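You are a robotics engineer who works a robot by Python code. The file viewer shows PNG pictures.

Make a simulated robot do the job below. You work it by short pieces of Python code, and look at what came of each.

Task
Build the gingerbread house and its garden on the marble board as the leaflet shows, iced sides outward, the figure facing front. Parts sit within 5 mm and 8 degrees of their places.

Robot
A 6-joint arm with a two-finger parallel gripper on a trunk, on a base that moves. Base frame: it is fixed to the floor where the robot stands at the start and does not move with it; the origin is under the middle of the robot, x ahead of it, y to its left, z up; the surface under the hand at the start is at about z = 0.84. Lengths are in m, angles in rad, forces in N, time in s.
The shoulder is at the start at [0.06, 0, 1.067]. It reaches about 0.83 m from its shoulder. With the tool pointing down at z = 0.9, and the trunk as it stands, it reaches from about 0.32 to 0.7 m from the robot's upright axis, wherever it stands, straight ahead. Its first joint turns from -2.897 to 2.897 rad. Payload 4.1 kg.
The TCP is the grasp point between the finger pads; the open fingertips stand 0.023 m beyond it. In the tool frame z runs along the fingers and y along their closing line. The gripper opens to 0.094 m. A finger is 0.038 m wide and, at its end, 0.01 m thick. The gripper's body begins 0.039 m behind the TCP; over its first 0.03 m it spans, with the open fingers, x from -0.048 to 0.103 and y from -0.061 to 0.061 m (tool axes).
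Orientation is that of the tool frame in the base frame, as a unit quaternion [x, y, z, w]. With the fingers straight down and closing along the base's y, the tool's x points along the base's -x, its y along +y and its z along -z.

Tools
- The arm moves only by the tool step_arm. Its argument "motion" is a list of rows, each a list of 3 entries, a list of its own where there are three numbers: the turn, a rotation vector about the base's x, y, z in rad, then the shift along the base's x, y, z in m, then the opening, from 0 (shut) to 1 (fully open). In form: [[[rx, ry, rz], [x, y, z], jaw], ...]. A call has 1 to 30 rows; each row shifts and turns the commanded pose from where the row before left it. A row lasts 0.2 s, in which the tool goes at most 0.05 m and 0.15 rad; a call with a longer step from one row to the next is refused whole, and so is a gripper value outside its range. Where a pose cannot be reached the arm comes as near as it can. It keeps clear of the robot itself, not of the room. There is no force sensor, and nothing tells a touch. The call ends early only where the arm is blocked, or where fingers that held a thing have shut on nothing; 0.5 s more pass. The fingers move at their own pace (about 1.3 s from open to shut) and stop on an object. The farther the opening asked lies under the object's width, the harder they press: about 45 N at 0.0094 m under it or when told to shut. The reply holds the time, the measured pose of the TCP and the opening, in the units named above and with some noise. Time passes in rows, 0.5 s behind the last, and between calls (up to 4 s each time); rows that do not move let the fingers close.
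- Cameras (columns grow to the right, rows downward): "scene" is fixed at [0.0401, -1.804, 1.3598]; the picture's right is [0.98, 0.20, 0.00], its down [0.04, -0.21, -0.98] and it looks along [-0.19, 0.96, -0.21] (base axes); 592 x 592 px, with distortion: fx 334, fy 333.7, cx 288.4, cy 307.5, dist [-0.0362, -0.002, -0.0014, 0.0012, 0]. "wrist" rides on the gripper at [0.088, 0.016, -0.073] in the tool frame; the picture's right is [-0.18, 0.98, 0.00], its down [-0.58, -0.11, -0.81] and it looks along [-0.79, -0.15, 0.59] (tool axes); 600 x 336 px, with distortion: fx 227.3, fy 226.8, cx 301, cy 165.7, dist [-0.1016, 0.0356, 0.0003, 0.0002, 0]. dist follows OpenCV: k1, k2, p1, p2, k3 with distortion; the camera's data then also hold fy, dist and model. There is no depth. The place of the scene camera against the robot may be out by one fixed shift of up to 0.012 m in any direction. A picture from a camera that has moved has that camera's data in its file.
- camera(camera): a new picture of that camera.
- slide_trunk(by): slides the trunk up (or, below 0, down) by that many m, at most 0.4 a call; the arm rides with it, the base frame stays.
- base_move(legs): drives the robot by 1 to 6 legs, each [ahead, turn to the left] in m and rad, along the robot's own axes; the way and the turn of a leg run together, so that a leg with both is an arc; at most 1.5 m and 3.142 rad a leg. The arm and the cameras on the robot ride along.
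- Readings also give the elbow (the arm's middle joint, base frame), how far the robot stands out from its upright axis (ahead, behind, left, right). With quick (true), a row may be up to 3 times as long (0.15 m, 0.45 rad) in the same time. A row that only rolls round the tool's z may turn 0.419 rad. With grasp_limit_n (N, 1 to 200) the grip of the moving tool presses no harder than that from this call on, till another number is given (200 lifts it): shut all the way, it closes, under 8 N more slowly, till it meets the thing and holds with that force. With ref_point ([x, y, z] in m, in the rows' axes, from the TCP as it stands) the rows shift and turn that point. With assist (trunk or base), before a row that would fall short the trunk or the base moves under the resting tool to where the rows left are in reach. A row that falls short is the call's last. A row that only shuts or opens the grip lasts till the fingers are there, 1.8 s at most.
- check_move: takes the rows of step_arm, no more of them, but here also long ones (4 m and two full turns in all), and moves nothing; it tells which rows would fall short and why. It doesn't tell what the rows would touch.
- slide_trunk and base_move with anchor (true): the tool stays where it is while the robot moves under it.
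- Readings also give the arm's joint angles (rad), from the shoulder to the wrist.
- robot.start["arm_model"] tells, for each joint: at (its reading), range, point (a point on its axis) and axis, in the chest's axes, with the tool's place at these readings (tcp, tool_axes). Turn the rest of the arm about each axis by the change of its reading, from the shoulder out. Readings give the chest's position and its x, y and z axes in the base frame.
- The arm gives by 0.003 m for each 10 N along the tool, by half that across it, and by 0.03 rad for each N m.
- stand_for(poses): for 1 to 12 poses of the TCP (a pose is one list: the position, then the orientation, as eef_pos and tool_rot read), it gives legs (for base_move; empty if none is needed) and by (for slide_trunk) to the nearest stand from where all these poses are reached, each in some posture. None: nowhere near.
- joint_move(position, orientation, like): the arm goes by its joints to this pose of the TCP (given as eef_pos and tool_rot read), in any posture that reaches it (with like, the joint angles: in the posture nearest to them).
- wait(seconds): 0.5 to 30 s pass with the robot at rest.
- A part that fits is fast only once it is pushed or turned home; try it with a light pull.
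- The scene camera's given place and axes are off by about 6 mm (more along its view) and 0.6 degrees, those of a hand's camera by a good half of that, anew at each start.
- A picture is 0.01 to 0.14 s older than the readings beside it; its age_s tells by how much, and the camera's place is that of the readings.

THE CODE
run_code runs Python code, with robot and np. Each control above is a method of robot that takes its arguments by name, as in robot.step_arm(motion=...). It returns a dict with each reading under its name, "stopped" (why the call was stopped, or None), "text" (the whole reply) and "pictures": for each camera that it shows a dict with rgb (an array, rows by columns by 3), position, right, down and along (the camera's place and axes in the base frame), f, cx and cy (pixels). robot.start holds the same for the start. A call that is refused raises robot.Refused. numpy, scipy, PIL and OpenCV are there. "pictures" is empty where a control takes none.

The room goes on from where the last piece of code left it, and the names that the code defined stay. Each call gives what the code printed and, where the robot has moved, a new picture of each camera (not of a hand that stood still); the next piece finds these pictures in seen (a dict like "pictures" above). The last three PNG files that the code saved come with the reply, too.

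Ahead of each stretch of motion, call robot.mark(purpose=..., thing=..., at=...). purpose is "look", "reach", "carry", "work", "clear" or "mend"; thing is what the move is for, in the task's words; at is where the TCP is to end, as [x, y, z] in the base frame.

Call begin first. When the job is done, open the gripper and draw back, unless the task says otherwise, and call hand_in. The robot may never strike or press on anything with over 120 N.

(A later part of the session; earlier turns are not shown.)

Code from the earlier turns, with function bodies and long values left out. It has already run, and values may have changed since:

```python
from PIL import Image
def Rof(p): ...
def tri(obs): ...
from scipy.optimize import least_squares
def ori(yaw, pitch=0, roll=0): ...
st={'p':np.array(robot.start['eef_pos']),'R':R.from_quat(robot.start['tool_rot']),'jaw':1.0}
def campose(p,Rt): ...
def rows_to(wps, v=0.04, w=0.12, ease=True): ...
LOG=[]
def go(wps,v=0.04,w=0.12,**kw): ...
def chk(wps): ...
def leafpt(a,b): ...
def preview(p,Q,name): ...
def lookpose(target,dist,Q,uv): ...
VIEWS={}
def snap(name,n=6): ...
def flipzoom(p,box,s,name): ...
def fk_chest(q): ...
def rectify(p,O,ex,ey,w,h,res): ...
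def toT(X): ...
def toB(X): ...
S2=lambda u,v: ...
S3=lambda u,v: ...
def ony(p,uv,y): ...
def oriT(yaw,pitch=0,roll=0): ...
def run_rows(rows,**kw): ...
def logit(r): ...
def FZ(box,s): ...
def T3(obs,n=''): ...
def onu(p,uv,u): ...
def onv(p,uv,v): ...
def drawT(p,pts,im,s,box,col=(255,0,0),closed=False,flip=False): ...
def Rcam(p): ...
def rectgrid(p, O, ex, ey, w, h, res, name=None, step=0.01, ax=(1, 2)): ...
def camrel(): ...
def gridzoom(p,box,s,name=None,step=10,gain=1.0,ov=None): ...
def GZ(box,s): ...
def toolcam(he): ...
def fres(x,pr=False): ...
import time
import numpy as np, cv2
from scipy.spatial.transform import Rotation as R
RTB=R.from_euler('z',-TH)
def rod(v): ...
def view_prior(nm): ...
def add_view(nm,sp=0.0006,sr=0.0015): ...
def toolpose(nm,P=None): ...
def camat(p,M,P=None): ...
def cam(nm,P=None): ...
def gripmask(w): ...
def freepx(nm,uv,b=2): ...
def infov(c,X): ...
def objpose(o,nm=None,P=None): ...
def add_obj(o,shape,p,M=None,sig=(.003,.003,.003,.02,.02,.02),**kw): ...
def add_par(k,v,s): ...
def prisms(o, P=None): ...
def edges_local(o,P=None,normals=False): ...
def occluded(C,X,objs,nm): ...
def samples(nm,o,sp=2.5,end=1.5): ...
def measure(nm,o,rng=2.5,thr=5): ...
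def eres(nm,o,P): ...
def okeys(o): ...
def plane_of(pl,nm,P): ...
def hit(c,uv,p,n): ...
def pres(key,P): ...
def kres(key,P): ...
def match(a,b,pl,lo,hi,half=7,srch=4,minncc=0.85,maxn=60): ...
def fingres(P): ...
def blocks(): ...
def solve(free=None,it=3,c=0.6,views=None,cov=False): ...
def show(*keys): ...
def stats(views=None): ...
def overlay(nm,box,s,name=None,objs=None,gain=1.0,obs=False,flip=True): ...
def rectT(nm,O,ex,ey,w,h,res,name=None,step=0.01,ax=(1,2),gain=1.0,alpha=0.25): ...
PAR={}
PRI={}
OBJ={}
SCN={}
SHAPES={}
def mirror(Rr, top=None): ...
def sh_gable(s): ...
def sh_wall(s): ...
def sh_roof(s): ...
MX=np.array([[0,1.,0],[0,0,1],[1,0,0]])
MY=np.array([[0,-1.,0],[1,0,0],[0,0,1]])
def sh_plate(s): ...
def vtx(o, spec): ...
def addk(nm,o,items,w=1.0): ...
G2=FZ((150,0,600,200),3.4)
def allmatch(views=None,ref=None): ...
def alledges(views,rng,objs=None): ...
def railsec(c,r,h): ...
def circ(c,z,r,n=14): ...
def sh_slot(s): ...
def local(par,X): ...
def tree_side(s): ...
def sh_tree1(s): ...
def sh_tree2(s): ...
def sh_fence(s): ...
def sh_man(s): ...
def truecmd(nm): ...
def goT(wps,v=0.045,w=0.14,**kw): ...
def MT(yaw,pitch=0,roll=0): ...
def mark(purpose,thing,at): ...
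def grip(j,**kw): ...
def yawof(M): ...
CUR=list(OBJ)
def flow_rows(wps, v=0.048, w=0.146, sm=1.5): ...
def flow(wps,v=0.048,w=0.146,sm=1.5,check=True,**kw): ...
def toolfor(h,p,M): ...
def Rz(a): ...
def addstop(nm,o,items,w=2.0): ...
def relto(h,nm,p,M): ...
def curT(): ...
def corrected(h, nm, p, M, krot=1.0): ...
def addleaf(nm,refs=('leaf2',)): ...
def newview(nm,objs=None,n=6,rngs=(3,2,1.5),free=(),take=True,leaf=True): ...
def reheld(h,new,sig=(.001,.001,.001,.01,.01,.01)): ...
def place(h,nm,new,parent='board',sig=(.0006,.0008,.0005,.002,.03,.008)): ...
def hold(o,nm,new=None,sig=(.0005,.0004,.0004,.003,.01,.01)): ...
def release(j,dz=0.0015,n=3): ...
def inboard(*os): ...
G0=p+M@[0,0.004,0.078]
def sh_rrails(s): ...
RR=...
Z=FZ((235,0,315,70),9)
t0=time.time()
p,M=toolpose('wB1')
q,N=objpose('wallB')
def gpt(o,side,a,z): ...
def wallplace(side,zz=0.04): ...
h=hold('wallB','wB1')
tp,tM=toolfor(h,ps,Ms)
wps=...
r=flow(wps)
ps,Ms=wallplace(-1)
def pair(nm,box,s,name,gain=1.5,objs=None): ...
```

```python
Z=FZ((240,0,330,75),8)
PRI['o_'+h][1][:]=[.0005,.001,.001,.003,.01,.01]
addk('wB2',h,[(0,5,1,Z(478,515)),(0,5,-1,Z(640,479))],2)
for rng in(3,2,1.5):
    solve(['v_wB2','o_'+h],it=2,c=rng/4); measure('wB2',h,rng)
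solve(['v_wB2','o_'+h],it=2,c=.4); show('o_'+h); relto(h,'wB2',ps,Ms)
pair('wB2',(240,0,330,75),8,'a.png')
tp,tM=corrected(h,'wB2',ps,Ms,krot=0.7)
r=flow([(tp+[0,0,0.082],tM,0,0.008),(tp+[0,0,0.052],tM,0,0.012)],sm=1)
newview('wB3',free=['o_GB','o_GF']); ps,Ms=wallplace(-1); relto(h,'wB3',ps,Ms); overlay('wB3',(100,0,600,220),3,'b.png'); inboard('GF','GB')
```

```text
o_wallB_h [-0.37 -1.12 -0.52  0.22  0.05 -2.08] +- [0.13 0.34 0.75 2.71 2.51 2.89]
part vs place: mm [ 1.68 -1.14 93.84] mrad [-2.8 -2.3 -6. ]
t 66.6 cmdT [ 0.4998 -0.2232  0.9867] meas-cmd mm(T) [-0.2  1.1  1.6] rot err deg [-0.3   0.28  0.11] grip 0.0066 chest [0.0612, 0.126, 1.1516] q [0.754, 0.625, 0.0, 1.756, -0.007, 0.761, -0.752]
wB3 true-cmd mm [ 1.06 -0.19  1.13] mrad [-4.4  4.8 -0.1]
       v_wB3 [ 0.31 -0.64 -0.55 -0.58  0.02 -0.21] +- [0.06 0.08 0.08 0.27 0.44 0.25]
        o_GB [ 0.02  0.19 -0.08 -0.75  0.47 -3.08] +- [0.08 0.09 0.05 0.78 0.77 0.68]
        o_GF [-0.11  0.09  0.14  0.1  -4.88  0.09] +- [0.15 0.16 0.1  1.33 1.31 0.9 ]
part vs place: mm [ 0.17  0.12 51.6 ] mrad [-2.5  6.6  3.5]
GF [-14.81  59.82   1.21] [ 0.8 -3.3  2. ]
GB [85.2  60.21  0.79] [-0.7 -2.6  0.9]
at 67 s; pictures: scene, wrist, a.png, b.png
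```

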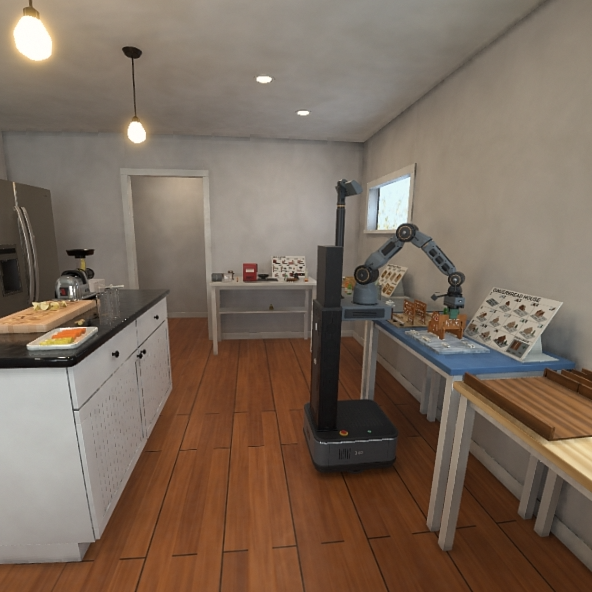

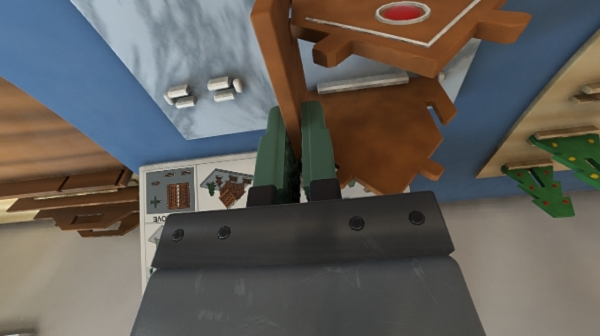

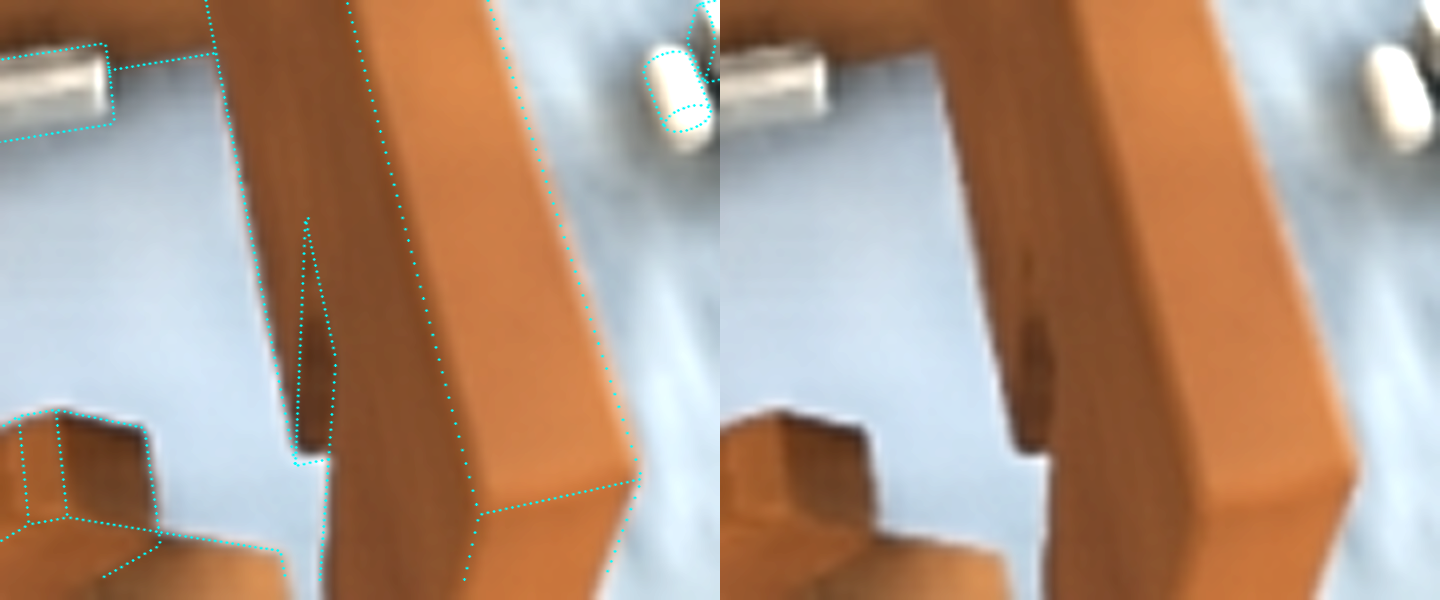

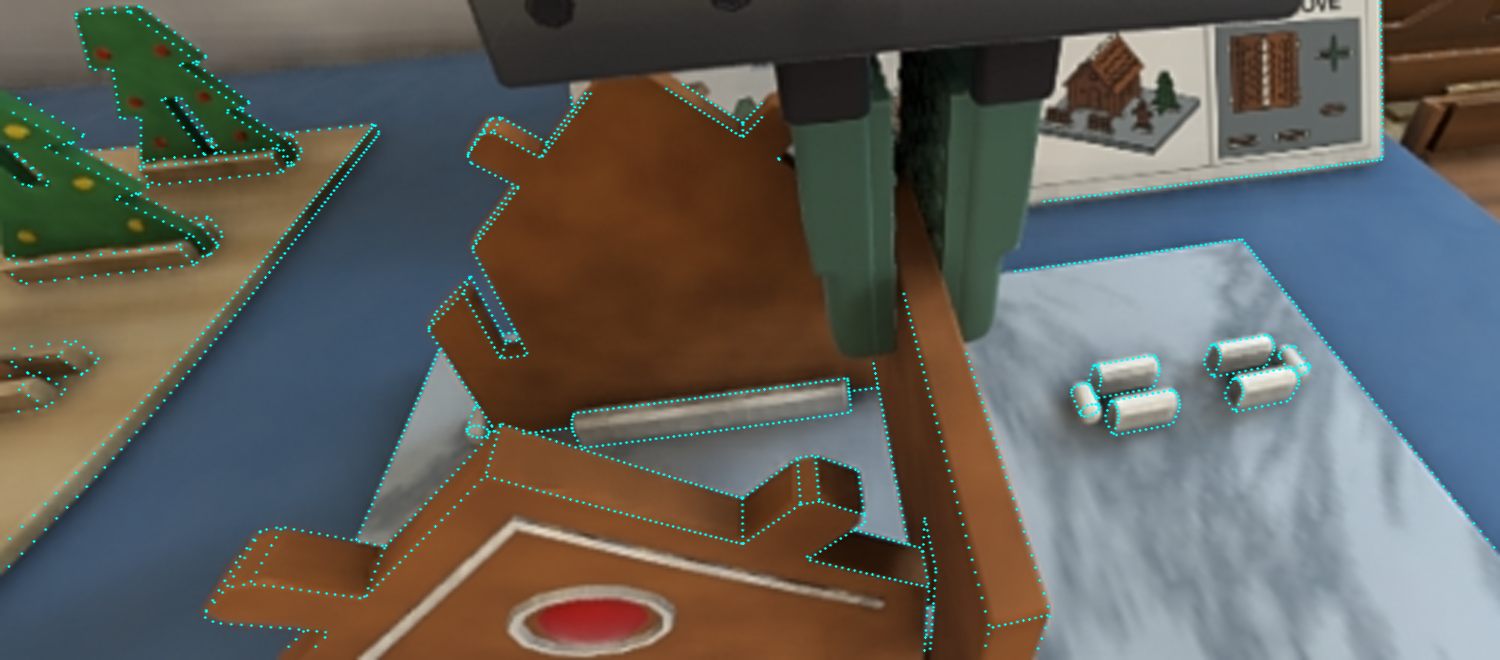

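```python
tp,tM2=corrected(h,'wB3',ps+[-0.0002,0,0],Ms,krot=0.3)
r=flow([(tp+[0,0,0.045],tM2,0,0.006),(tp+[0,0,0.033],tM2,0,0.005)],sm=1)
newview('wB4',free=['o_GB','o_GF']); d,_=relto(h,'wB4',ps,Ms); assert d[2]<0.0345 and abs(d[1])<0.0007
r=flow([(tp+[0,0,0.022],None,0,0.005),(tp+[0,0,-0.0015],None,0,0.007)],sm=1)
h=reheld(h,'wallB_h2')
newview('wB5',free=['o_'+h]); d,_=relto(h,'wB5',ps,Ms); overlay('wB5',(100,0,600,220),3,'b.png');
```

```text
t 67.9 cmdT [ 0.4989 -0.2235  0.9681] meas-cmd mm(T) [-0.9 -0.6 -0.8] rot err deg [-0.36 -0.1   0.32] grip 0.0066 chest [0.0611, 0.126, 1.1515] q [0.757, 0.66, 0.0, 1.766, 0.0, 0.71, -0.763]
wB4 true-cmd mm [ 0.89 -0.33  0.72] mrad [-4.6 -0.7  3.8]
       v_wB4 [ 1.04 -0.24  0.65  0.58  1.19 -0.99] +- [0.05 0.06 0.06 0.26 0.39 0.22]
        o_GB [ 0.04  0.16 -0.07 -0.96  0.36 -3.03] +- [0.07 0.08 0.05 0.75 0.76 0.67]
        o_GF [-0.16  0.07  0.26  0.51 -4.81 -0.91] +- [0.13 0.12 0.07 0.99 1.18 0.74]
part vs place: mm [-0.19 -0.39 32.6 ] mrad [-3.3 -2.2  3.8]
t 69.6 cmdT [ 0.4989 -0.2235  0.9336] meas-cmd mm(T) [-0.3 -0.   0.5] rot err deg [-0.21  0.11  0.09] grip 0.0066 chest [0.061, 0.1261, 1.1516] q [0.757, 0.738, 0.0, 1.756, 0.0, 0.642, -0.761]
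wB5 true-cmd mm [ 1.03 -0.36  1.4 ] mrad [-5.   0.9  3. ]
       v_wB5 [ 0.78 -0.41  0.47 -2.07 -0.47  1.  ] +- [0.04 0.03 0.03 0.3  0.41 0.23]
  o_wallB_h2 [ 0.01 -0.37 -0.42  1.06 -1.7   3.1 ] +- [0.47 0.64 0.8  7.2  5.81 4.11]
part vs place: mm [ 0.19 -0.45 -1.65] mrad [-2.   0.5  6.1]
at 70 s; pictures: scene, wrist, b.png
```

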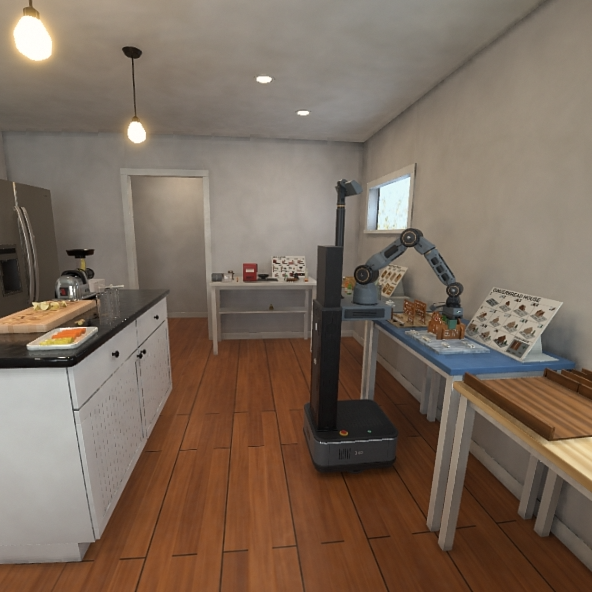

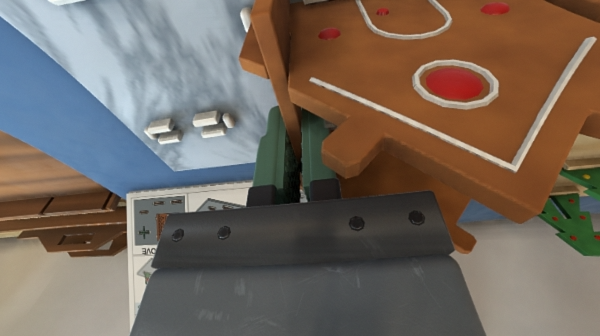

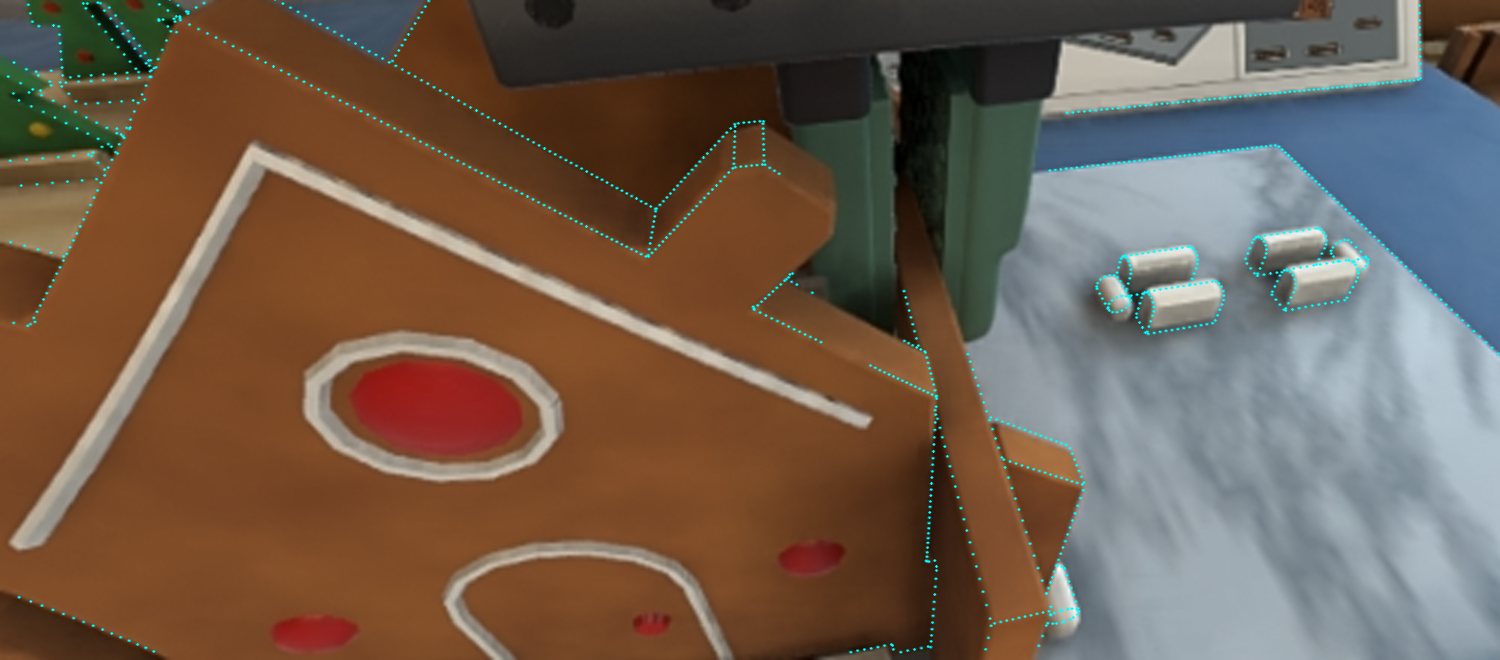

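```python
place(h,'wB5','WR',sig=(.0006,.0008,.001,.002,.02,.008)); p0=toolpose('wB5')[0]
mark('clear','side wall',p0+[0,0,.11])
release(0.3,dz=0.0)
newview('wB6',free=['o_WR','o_GF']); inboard('WR','GF')
p,M=objpose('wallA'); G0=p+M@[0,-0.004,0.078]; print(G0,yawof(M))
mark('reach','side wall',G0)
r=flow([(p0+[0,0,0.12],None,0.3,0.04),([0.455,0.1,1.04],MT(55),0.3),(G0+[0,0,0.075],MT(90+yawof(M)),0.3),(G0+[0,0,0.04],None,0.3),(G0,None,0.3,0.022)])
newview('wA1',leaf=False,free=['o_wallA'])
overlay('wA1',(0,0,600,220),2.5,'a.png'); pair('wA1',(240,0,330,75),8,'b.png')
p,M=toolpose('wA1'); q,N=objpose('wallA'); print((q+N@[0,-0.004,.078]-p)@M, M.T@N)
```

```text
t 70.9 cmdT [ 0.4989 -0.2235  0.9336] meas-cmd mm(T) [-0.3 -0.   0.4] rot err deg [-0.21  0.11  0.09] grip 0.0278 chest [0.0611, 0.126, 1.1516] q [0.757, 0.738, 0.0, 1.756, -0.002, 0.642, -0.761]
wB6 true-cmd mm [ 0.99 -0.46  1.33] mrad [-4.9  1.6  2.9]
       v_wB6 [ 0.75 -0.52  0.47 -2.01  0.08  0.89] +- [0.04 0.04 0.04 0.31 0.44 0.23]
        o_WR [ 0.21 -0.03 -0.32 -0.06 -9.67 -0.34] +- [0.26 0.3  0.64 1.94 4.01 1.17]
        o_GF [-0.33  0.17  0.21  1.02 -3.26 -1.51] +- [0.07 0.06 0.03 0.55 0.65 0.43]
WR [35.38  4.48 -0.98] [ 7.7  0.5 10.3]
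GF [-15.03  59.9    1.28] [ 1.7 -1.7  0.4]
[0.3897 0.2882 0.9257] -0.4792068152353831
t 75.1 cmdT [0.3897 0.2882 0.9257] meas-cmd mm(T) [-0.7 -1.1  0. ] rot err deg [-0.19 -0.13 -0.2 ] grip 0.0278 chest [0.061, 0.1262, 1.1516] q [-0.686, 0.45, 0.0, 2.41, -0.007, 0.279, -0.867]
wA1 true-cmd mm [ 0.12 -0.87  0.82] mrad [-0.6 -1.6 -4. ]
       v_wA1 [ 0.67 -0.25  0.34  1.8   0.27  0.03] +- [0.06 0.12 0.15 0.86 0.93 0.71]
     o_wallA [-2.57 -4.9   0.    0.    2.21  0.77] +- [0.13 0.04 0.   0.   1.75 0.72]
[-0.0009  0.0001  0.0008] [[-0.0036 -1.      0.0006]
 [-1.      0.0036 -0.0038]
 [ 0.0038 -0.0006 -1.    ]]
at 75 s; pictures: scene, wrist, a.png, b.png
```

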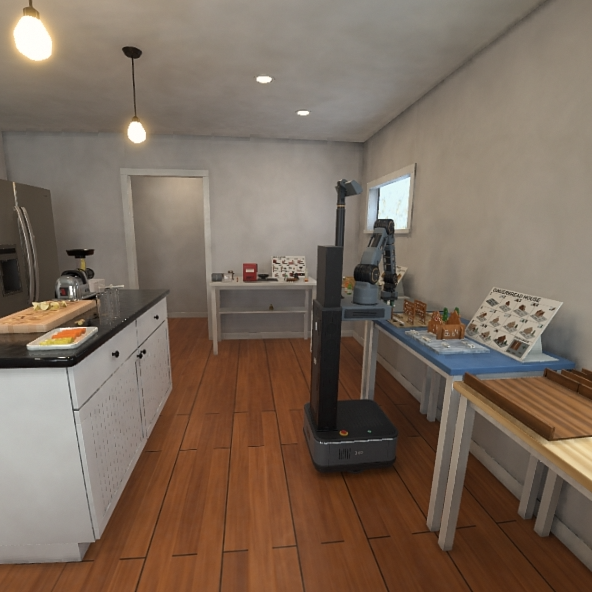

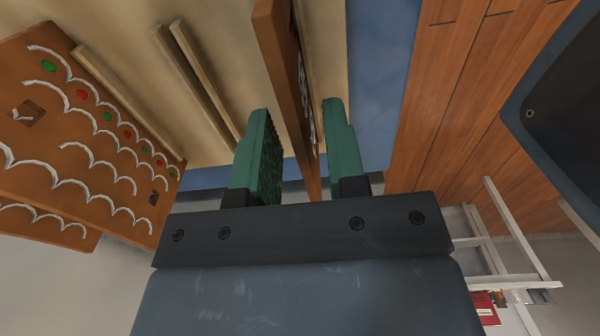

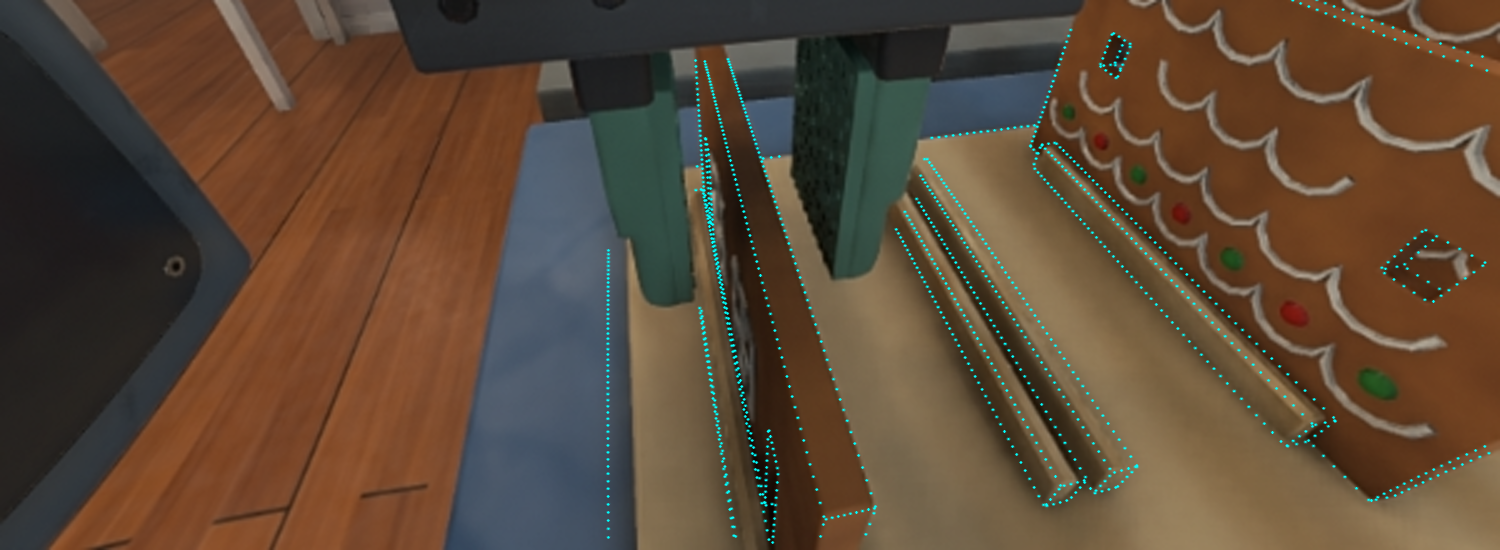

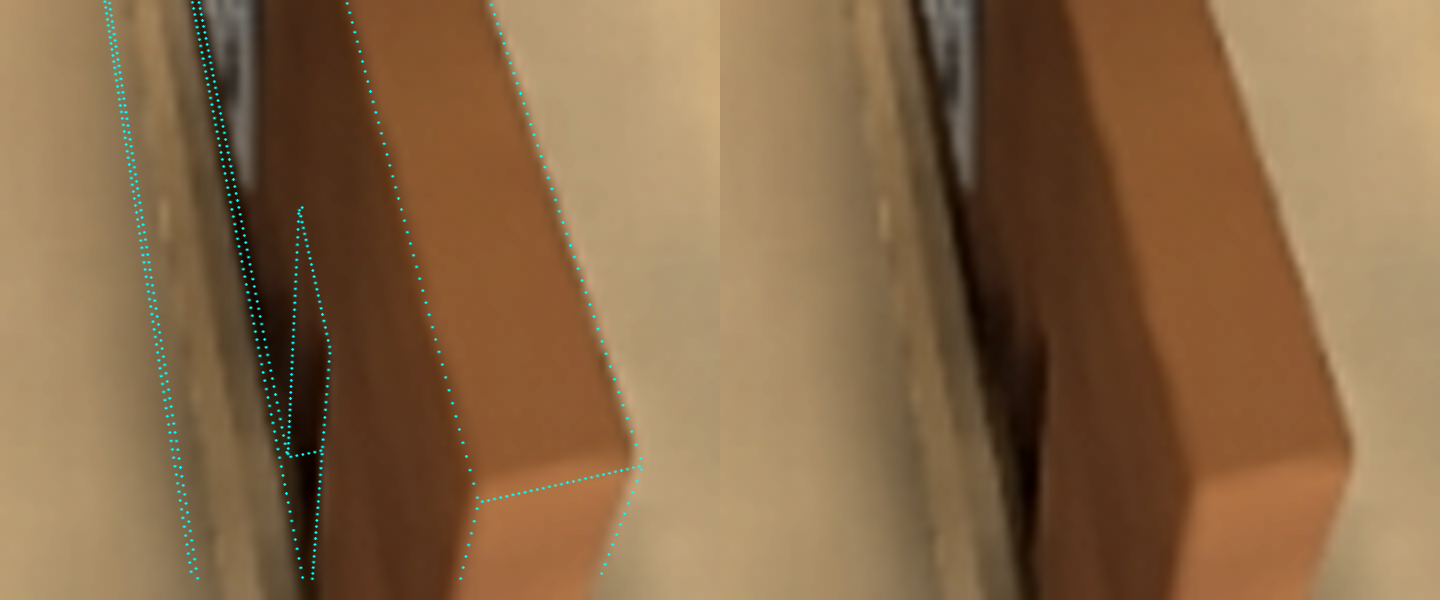

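```python
def sh_rack(s):
    a,b,h,a2=s; return {'prisms':[([[(a,-b),(a,b),(-a2,b),(-a2,-b)]],h/2,np.array([0,0,-h/2]),MX)]}
SHAPES['rack']=sh_rack; PAR['s_rack']=np.r_[PAR['s_rack'][:3],.2175]; PRI['s_rack']=(PAR['s_rack'].copy(),np.array([.002,.01,.004,.004]))
r=grip(0); assert r['grip_width']>0.004
h=hold('wallA','wA1',sig=(.0005,.001,.0005,.003,.01,.01))
ps,Ms=wallplace(1); tp,tM=toolfor(h,ps,Ms); print(ps,tp,yawof(tM))
mark('carry','side wall',tp)
wps=[(G0+[0,0,0.025],None,0,0.025),([0.395,0.27,1.03],MT(85),0),([0.445,0.1,1.06],MT(50),0),([tp[0],tp[1]+0.012,1.065],tM,0),(tp+[0,0.001,0.115],tM,0),(tp+[-0.0005,0.0004,0.093],tM,0,0.02)]
r=flow(wps)
newview('wA2',free=['o_'+h,'o_GB','o_GF','o_WR'],rngs=(4,2.5,1.5)); ps,Ms=wallplace(1); relto(h,'wA2',ps,Ms); overlay('wA2',(100,0,600,220),3,'a.png'); inboard('GF','GB','WR'); pair('wA2',(240,0,330,75),8,'b.png')
```

```text
t 76.9 cmdT [0.3897 0.2882 0.9257] meas-cmd mm(T) [-0.9 -0.7  0.3] rot err deg [-0.25 -0.04 -0.2 ] grip 0.0067 chest [0.061, 0.1262, 1.1515] q [-0.688, 0.449, 0.0, 2.41, -0.009, 0.281, -0.864]
[ 0.5059 -0.1135  0.8561] [ 0.501  -0.1135  0.9349] -0.30475871776591623
t 80.6 cmdT [ 0.5005 -0.1131  1.0279] meas-cmd mm(T) [0.6 0.1 1.2] rot err deg [ 0.06  0.31 -0.14] grip 0.0067 chest [0.0612, 0.126, 1.1516] q [0.553, 0.375, 0.0, 2.021, -0.002, 0.749, -0.55]
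wA2 true-cmd mm [ 0.73 -0.12  0.53] mrad [ 2.7  3.8 -1.3]
       v_wA2 [-0.33 -0.25 -0.34  1.03  0.09  0.34] +- [0.05 0.08 0.09 0.26 0.41 0.21]
   o_wallA_h [ 0.12 -0.27 -0.08  0.74  2.84 -2.66] +- [0.13 0.31 0.46 2.66 2.22 3.08]
        o_GB [ 0.   -0.02 -0.05 -2.    1.04 -3.71] +- [0.07 0.07 0.04 0.66 0.74 0.66]
        o_GF [-0.33  0.17  0.16  0.45 -3.07 -1.58] +- [0.06 0.05 0.02 0.53 0.58 0.41]
        o_WR [ 0.09  0.46  1.61 -0.19 -2.37 -1.1 ] +- [0.22 0.25 0.23 1.77 3.1  1.1 ]
part vs place: mm [-0.37  0.29 93.44] mrad [ 5.5  3.  -5.1]
GF [-15.03  59.89   1.23] [ 1.2 -1.5  0.3]
GB [85.22 60.42  0.82] [ 0.5 -3.1  0.3]
WR [34.89  4.35  0.95] [0.4 0.3 9.5]
at 81 s; pictures: scene, wrist, a.png, b.png
```

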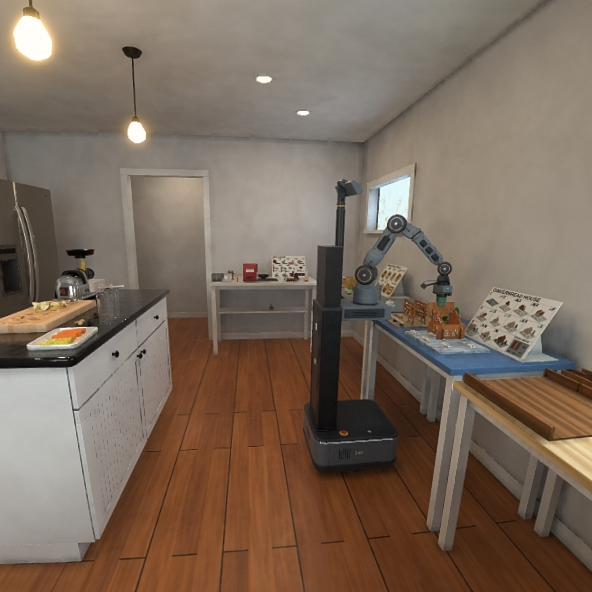

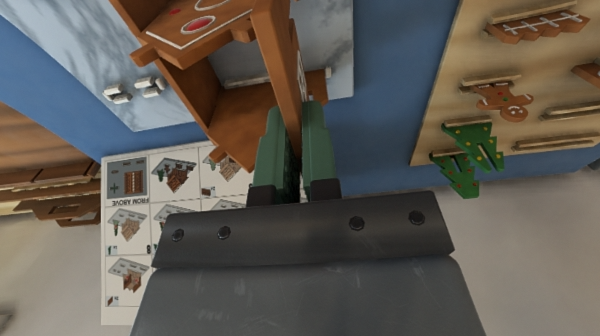

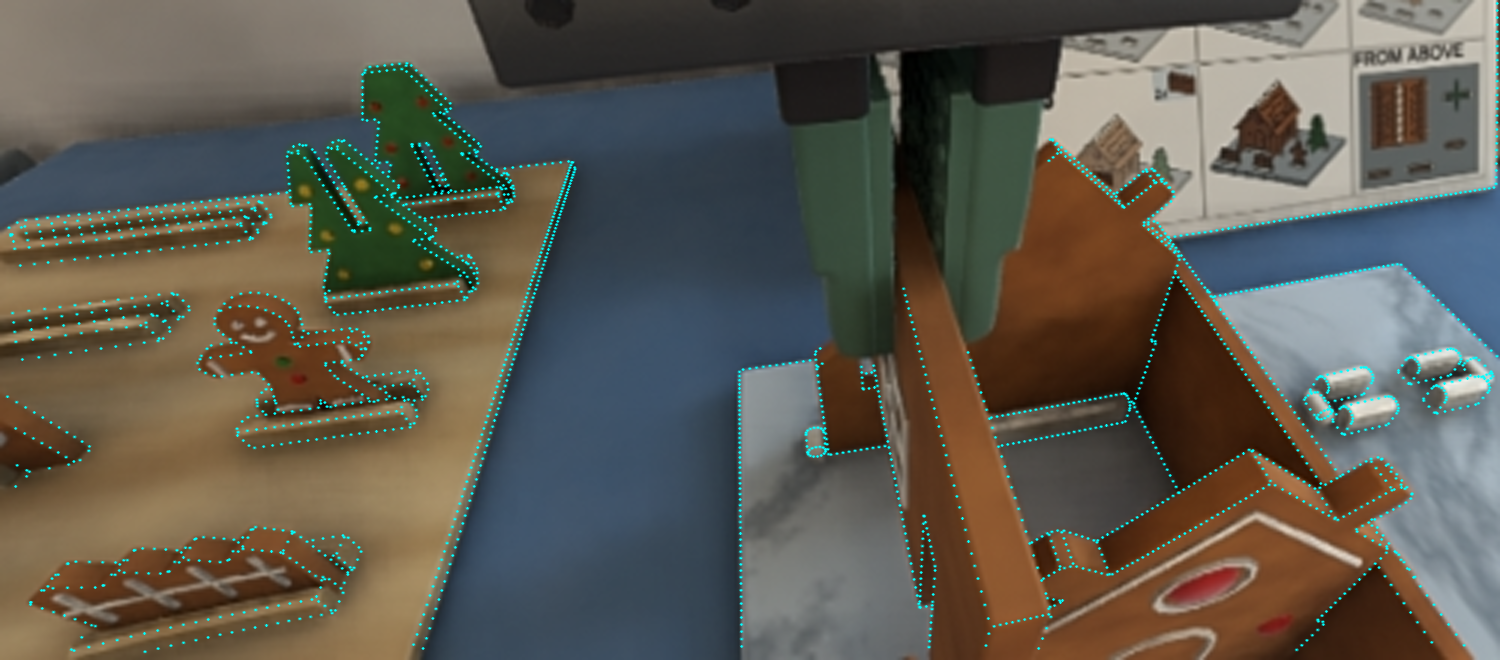

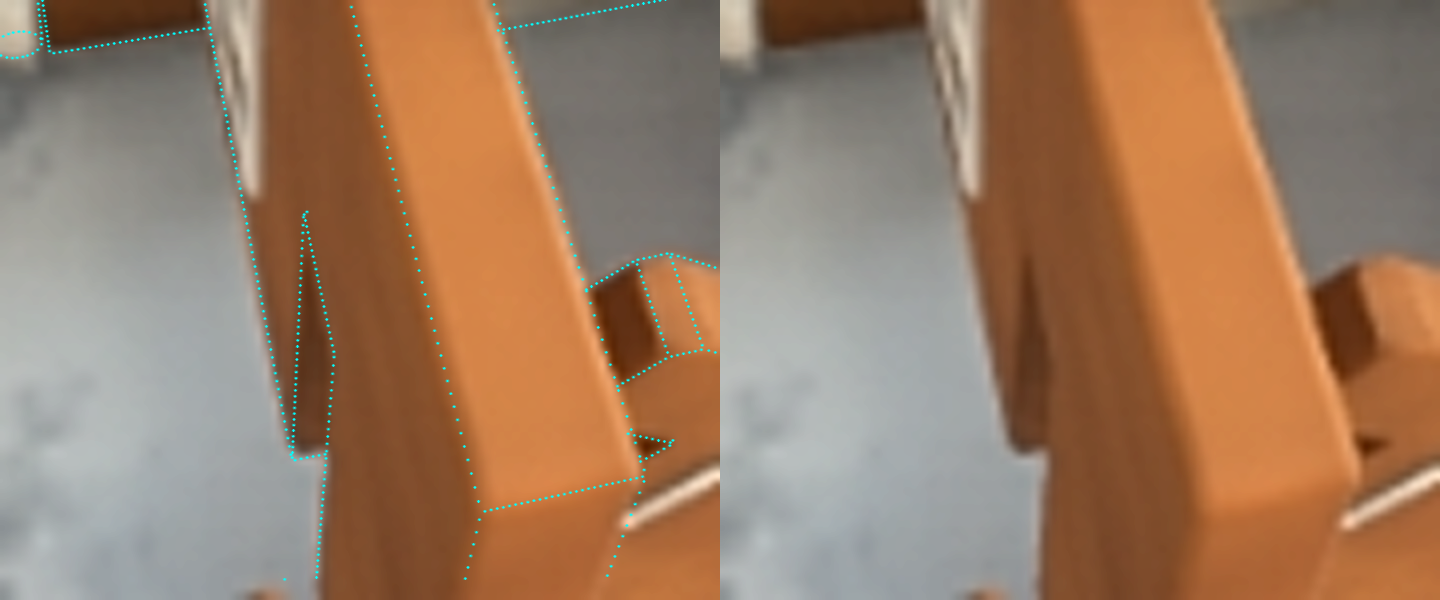

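```python
tp,tM=corrected(h,'wA2',ps+[-0.0002,0,0],Ms,krot=0.5)
r=flow([(tp+[0,0,0.082],tM,0,0.008),(tp+[0,0,0.052],tM,0,0.012)],sm=1)
newview('wA3',free=['o_GB','o_GF']); ps,Ms=wallplace(1); d,_=relto(h,'wA3',ps,Ms); assert abs(d[0])<.0015 and abs(d[1])<.0015
tp,tM2=corrected(h,'wA3',ps+[-0.0002,0,0],Ms,krot=0.5)
r=flow([(tp+[0,0,0.046],tM2,0,0.006),(tp+[0,0,0.033],tM2,0,0.005)],sm=1)
newview('wA4',free=['o_GB','o_GF']); d,_=relto(h,'wA4',ps,Ms); assert d[2]<0.0345 and abs(d[1])<0.0007
r=flow([(tp+[0,0,0.022],None,0,0.005),(tp+[0,0,-0.002],None,0,0.007)],sm=1)
h=reheld(h,'wallA_h2')
newview('wA5',free=['o_'+h]); d,_=relto(h,'wA5',ps,Ms); overlay('wA5',(0,0,600,220),2.5,'b.png');
```

```text
t 81.9 cmdT [ 0.5004 -0.1129  0.9865] meas-cmd mm(T) [-0.7  0.  -0.2] rot err deg [ 0.01  0.07 -0.03] grip 0.0067 chest [0.0612, 0.126, 1.1515] q [0.552, 0.466, 0.0, 2.04, -0.007, 0.634, -0.548]
wA3 true-cmd mm [0.72 0.26 1.  ] mrad [ 1.3  0.8 -0.5]
       v_wA3 [ 1.02 -0.34  0.62 -0.05  0.49  0.65] +- [0.04 0.06 0.05 0.23 0.34 0.18]
        o_GB [-0.02 -0.07 -0.05 -2.26  1.31 -3.88] +- [0.07 0.07 0.04 0.64 0.72 0.65]
        o_GF [-0.31  0.16  0.14  0.33 -3.16 -1.39] +- [0.06 0.05 0.02 0.49 0.53 0.38]
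part vs place: mm [-0.14  0.36 52.47] mrad [-0.1 -1.1 -0.2]
t 83.2 cmdT [ 0.5005 -0.1133  0.967 ] meas-cmd mm(T) [ 0.1 -0.7  1.2] rot err deg [-0.14  0.   -0.03] grip 0.0067 chest [0.0611, 0.126, 1.1516] q [0.553, 0.515, 0.0, 2.039, -0.007, 0.585, -0.55]
wA4 true-cmd mm [ 0.82 -0.2   1.15] mrad [ 0.1 -1.2 -0.5]
       v_wA4 [ 0.68  0.18  0.55  1.27 -0.3  -0.29] +- [0.03 0.05 0.04 0.21 0.31 0.16]
        o_GB [-0.03 -0.09 -0.05 -2.43  1.39 -3.91] +- [0.07 0.06 0.04 0.62 0.72 0.65]
        o_GF [-0.3   0.16  0.12  0.13 -3.15 -1.22] +- [0.05 0.05 0.02 0.44 0.48 0.35]
part vs place: mm [ 0.02 -0.51 33.16] mrad [-0.6 -1.6 -0.2]
t 84.9 cmdT [ 0.5005 -0.1133  0.932 ] meas-cmd mm(T) [0.4 0.4 1.2] rot err deg [-0.14  0.   -0.03] grip 0.0067 chest [0.0607, 0.1261, 1.1517] q [0.553, 0.604, 0.0, 2.03, -0.009, 0.506, -0.546]
wA5 true-cmd mm [0.67 0.01 2.97] mrad [ 0.3 -0.7 -0.5]
       v_wA5 [ 0.63  0.15  0.75  0.89 -0.69  0.51] +- [0.03 0.04 0.03 0.22 0.31 0.16]
  o_wallA_h2 [ 0.07  0.04  0.13 -2.23 -3.89  0.42] +- [0.18 0.61 0.78 6.86 3.06 3.85]
part vs place: mm [-0.12 -0.35  0.11] mrad [-4.2  1.1  0.2]
at 85 s; pictures: scene, wrist, b.png
```

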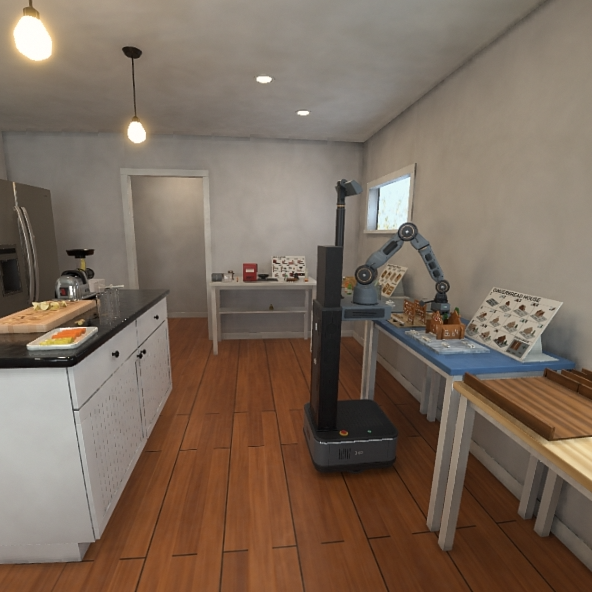

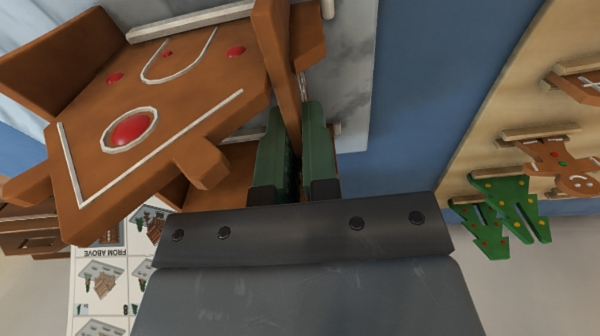

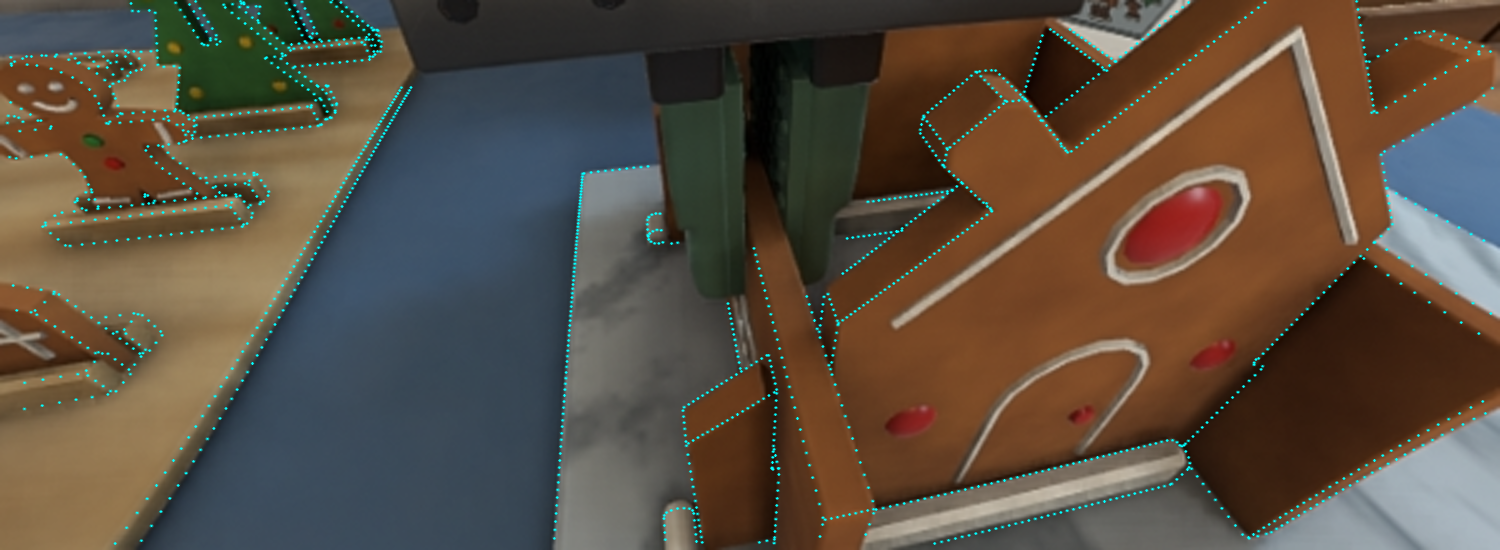

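```python
place(h,'wA5','WL',sig=(.0006,.0008,.001,.002,.02,.008)); p0=toolpose('wA5')[0]
mark('clear','side wall',p0+[0,0,.11])
release(0.3,dz=0.0015)
newview('wA6',free=['o_WL','o_GF']); solve(it=2,c=.4); inboard('WL','WR','GF','GB'); show('he','t','s_gable','s_roof')
def triT(obs):
    X,e=tri([(cam(n),uv) for n,uv in obs]); print(X,e); return X
triT([('rack1',(579,137)),('rack3',(541,104.5)),('gab2',G2(546,33))])
triT([('gab2',G2(326,103)),('gab3',(514,187))])
print(hit(cam('gab1'),[(397,88),(432,25)],np.array([0,0,.86]),np.array([0,0,1.])),hit(cam('gab2'),[G2(600,265),G2(1000,222)],np.array([0,0,.86]),np.array([0,0,1.])))
def ik(pT,M,q0):
    rd=LOG[-1]; C=np.array(rd['chest axes']).T; pc=C.T@(toB(pT)-np.array(rd['chest position'])); Qc=R.from_matrix(C).inv()*RTB.inv()*R.from_matrix(M); ii=[0,1,3,4,5,6]
    def f(x):
        q=np.zeros(7); q[ii]=x; a,b=fk_chest(q); return np.r_[a-pc,0.2*(b*Qc.inv()).as_rotvec(),1e-4*(x-np.array(q0)[ii])]
    s=least_squares(f,np.array(q0)[ii],method='lm'); q=np.zeros(7); q[ii]=s.x; return q,np.linalg.norm(s.fun[:6])
def simpath(wps,start=None,q0=None,every=3):
    sv=dict(st)
    if start: st['p']=toB(start[0]); st['R']=RTB.inv()*R.from_matrix(start[1])
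    rows=flow_rows(wps); p,Q=st['p'],st['R']; st.update(sv); q=np.array(LOG[-1]['joint angles'] if q0 is None else q0); mx=0
    for i,(a,b,c) in enumerate(rows):
        p=p+b; Q=R.from_rotvec(a)*Q; q1,e=ik(toT(p),(RTB*Q).as_matrix(),q); dq=abs(q1-q).max(); q=q1; mx=max(mx,dq)
        if i%every==0 or i==len(rows)-1: print(i,np.round(toT(p),3),np.round(q[[0,1,3,4,5,6]],2),'e %.4f dq %.2f'%(e,dq))
    return q
def Rx(a): return rod([np.radians(a),0,0])
def roofplace(side):
    s=PAR['s_gable']; sc_=(s[8]+s[9])/2; k=np.sqrt(.5)
    a=gpt('GF',side,sc_*k,s[1]-sc_*k); b=gpt('GB',side,sc_*k,s[1]-sc_*k); c=(a+b)/2
    M=Rz(np.degrees(np.arctan2((b-a)[1],(b-a)[0])))@Rx(45*side)@Rz(-90*side); hc=(PAR['s_roof'][4]+PAR['s_roof'][5])/2
    return c+M@[-0.0035,0,-hc],M
def toolon(p,M,gl,Ml): return p+M@gl,M@Ml
gTop=(np.array([0,0,0.101]),MT(90))
beta=18
gEnd=(np.array([0,0.075-0.012,0.066])+0.023*np.array([0,np.cos(np.radians(beta)),np.sin(np.radians(beta))]),MT(90,-(90-beta)))
print(gEnd)
pk1=toolon(*objpose('roofB'),*gTop); pl1=toolon(*roofplace(1),*gTop); pk2=toolon(*objpose('roofA'),*gEnd); pl2=toolon(*roofplace(-1),*gEnd)
print(pl1,pl2,pk2)
q=simpath([(p0+[0,0,.12],None,0),(pk1[0]+[0,0,.08],pk1[1],0),(pk1[0],None,0)],every=9)
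q=simpath([(pk1[0]+[0,0,.12],None,0),(pl1[0]+[0,.06,.08],pl1[1],0),(pl1[0],None,0)],pk1,q,every=5)
q=simpath([(pl1[0]+[0,-.035,.035],None,0),([.52,-.1,1.08],MT(10,0,0),0),([pk2[0][0],pk2[0][1],1.02],pk2[1],0),(pk2[0],None,0)],pl1,q)
q=simpath([(pk2[0]+[0,0,.13],None,0),(pl2[0]+[0,-0.03,.12],pl2[1],0),(pl2[0],None,0)],pk2,q,every=2)
```

```text
t 85.7 cmdT [ 0.5005 -0.1133  0.9335] meas-cmd mm(T) [ 0.4 -0.4 -0. ] rot err deg [-0.14  0.   -0.03] grip 0.0283 chest [0.061, 0.126, 1.1515] q [0.553, 0.604, 0.0, 2.032, -0.009, 0.504, -0.546]
wA6 true-cmd mm [0.7  0.07 0.64] mrad [ 0.3 -0.2 -0.7]
       v_wA6 [ 0.51 -0.08  0.38  0.69 -0.08  0.22] +- [0.03 0.04 0.03 0.22 0.3  0.16]
        o_WL [-0.14  0.03  0.38  0.34  1.68  2.53] +- [0.12 0.3  0.65 1.92 2.41 1.26]
        o_GF [-0.31  0.12  0.08 -0.53 -2.78 -0.69] +- [0.04 0.04 0.02 0.35 0.41 0.29]
WL [ 34.7  115.25   1.81] [-3.   0.7  8.4]
WR [34.78  3.88  0.8 ] [-1.9  0.4 10.6]
GF [-15.01  59.58   0.87] [-0.1 -1.1  0.8]
GB [85.41 60.36  0.7 ] [ 0.3 -2.6 -0.1]
          he [ 5.9   0.57 -1.3  -8.62 -3.47 -4.26] +- [0.16 0.09 0.36 0.34 0.57 0.57]
           t [6.52] +- [0.01]
     s_gable [ 74.78 136.47  84.99  51.29  59.67  39.96  69.03  56.05  34.95  46.47  14.02   1.76] +- [0.07 0.17 0.15 0.05 0.08 0.24 0.2  0.19 0.04 0.05 0.04 0.04]
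      s_roof [ 74.88 100.07  45.34  54.7   52.71  66.43] +- [0.08 0.13 0.09 0.08 0.16 0.16]
[0.549  0.6126 0.8923] [array([ 0.1, -0.7]), array([-0.2,  0.7]), array([0.1, 0.1])]
[0.322  0.7218 0.7984] [array([-0.6,  0.2]), array([ 0.7, -0.1])]
[[0.7976 0.4402 0.86  ]
 [0.6901 0.4445 0.86  ]] [[0.6099 0.4491 0.86  ]
 [0.7874 0.4447 0.86  ]]
(array([0.    , 0.0849, 0.0731]), array([[-0.    , -1.    , -0.    ],
       [-0.309 ,  0.    , -0.9511],
       [ 0.9511, -0.    , -0.309 ]]))
(array([ 0.5053, -0.1667,  0.9953]), array([[-1.    ,  0.0021,  0.0021],
       [ 0.003 ,  0.7071,  0.7071],
       [ 0.    ,  0.7071, -0.7071]])) (array([ 0.4199, -0.1901,  0.9755]), array([[ 0.311 , -0.0021,  0.9504],
       [ 0.6716, -0.7071, -0.2213],
       [ 0.6725,  0.7071, -0.2185]])) (array([0.5385, 0.3758, 0.9204]), array([[-0.004 , -1.    , -0.0089],
       [-0.309 ,  0.0097, -0.951 ],
       [ 0.9511, -0.001 , -0.309 ]]))
0 [ 0.501 -0.113  0.949] [ 0.55  0.57  2.03 -0.01  0.54 -0.55] e 0.0000 dq 0.04
9 [0.567 0.127 1.039] [-0.07  0.37  1.99 -0.    0.78 -0.86] e 0.0000 dq 0.09
16 [0.612 0.29  0.948] [-0.4   0.76  1.66 -0.    0.73 -1.16] e 0.0000 dq 0.03
0 [0.612 0.29  0.964] [-0.4   0.72  1.66 -0.    0.76 -1.16] e 0.0000 dq 0.03
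5 [0.587 0.199 1.07 ] [-0.16  0.44  1.79  0.21  1.02 -1.18] e 0.0000 dq 0.09
10 [0.542 0.032 1.073] [ 0.36  0.43  1.87  0.45  1.23 -1.17] e 0.0000 dq 0.11
15 [ 0.505 -0.131  1.042] [ 0.8   0.69  1.63  0.52  1.46 -1.03] e 0.0000 dq 0.10
17 [ 0.505 -0.167  0.995] [ 0.84  0.85  1.5   0.49  1.45 -1.07] e 0.0000 dq 0.04
0 [ 0.505 -0.178  1.006] [ 0.86  0.85  1.46  0.48  1.49 -1.06] e 0.0000 dq 0.04
3 [ 0.511 -0.163  1.049] [ 0.77  0.61  1.63  0.34  1.28 -1.  ] e 0.0000 dq 0.14
6 [ 0.519 -0.108  1.075] [ 0.54  0.34  1.91  0.07  0.94 -0.75] e 0.0000 dq 0.12
9 [ 0.524 -0.005  1.068] [ 0.16  0.29  2.02 -0.3   0.96 -0.39] e 0.0000 dq 0.14
12 [0.528 0.108 1.054] [-0.23  0.43  1.95 -0.48  1.19 -0.2 ] e 0.0000 dq 0.13
15 [0.532 0.221 1.039] [-0.55  0.68  1.7  -0.55  1.5  -0.22] e 0.0000 dq 0.11
18 [0.537 0.334 1.025] [-0.79  0.99  1.3  -0.66  1.84 -0.44] e 0.0000 dq 0.15
21 [0.538 0.376 0.936] [-0.86  1.33  0.97 -0.71  1.91 -0.53] e 0.0000 dq 0.11
22 [0.538 0.376 0.92 ] [-0.86  1.38  0.94 -0.71  1.9  -0.53] e 0.0000 dq 0.04
0 [0.538 0.376 0.936] [-0.86  1.33  0.97 -0.71  1.91 -0.53] e 0.0000 dq 0.04
2 [0.538 0.375 1.024] [-0.86  1.12  1.11 -0.73  1.97 -0.59] e 0.0000 dq 0.11
4 [0.525 0.31  1.055] [-0.84  0.86  1.55 -0.87  1.8  -0.63] e 0.0000 dq 0.27
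6 [0.507 0.218 1.062] [-0.77  0.66  2.01 -1.11  1.6  -0.62] e 0.0000 dq 0.22
8 [0.489 0.127 1.069] [-0.64  0.49  2.4  -1.45  1.46 -0.57] e 0.0000 dq 0.19
10 [0.471 0.035 1.076] [-0.32  0.36  2.72 -2.    1.42 -0.51] e 0.0000 dq 0.31
12 [ 0.453 -0.056  1.083] [ 0.36  0.27  2.85 -2.9   1.42 -0.59] e 0.0000 dq 0.49
14 [ 0.434 -0.148  1.09 ] [ 1.    0.26  2.69 -3.78  1.24 -0.6 ] e 0.0000 dq 0.40
16 [ 0.42  -0.213  1.074] [ 1.23  0.4   2.44 -4.22  1.2  -0.54] e 0.0000 dq 0.12
18 [ 0.42  -0.194  0.991] [ 1.21  0.71  2.42 -4.13  1.34 -0.8 ] e 0.0000 dq 0.15
19 [ 0.42  -0.19   0.976] [ 1.21  0.76  2.41 -4.12  1.37 -0.84] e 0.0000 dq 0.06
at 86 s; pictures: scene, wrist
```

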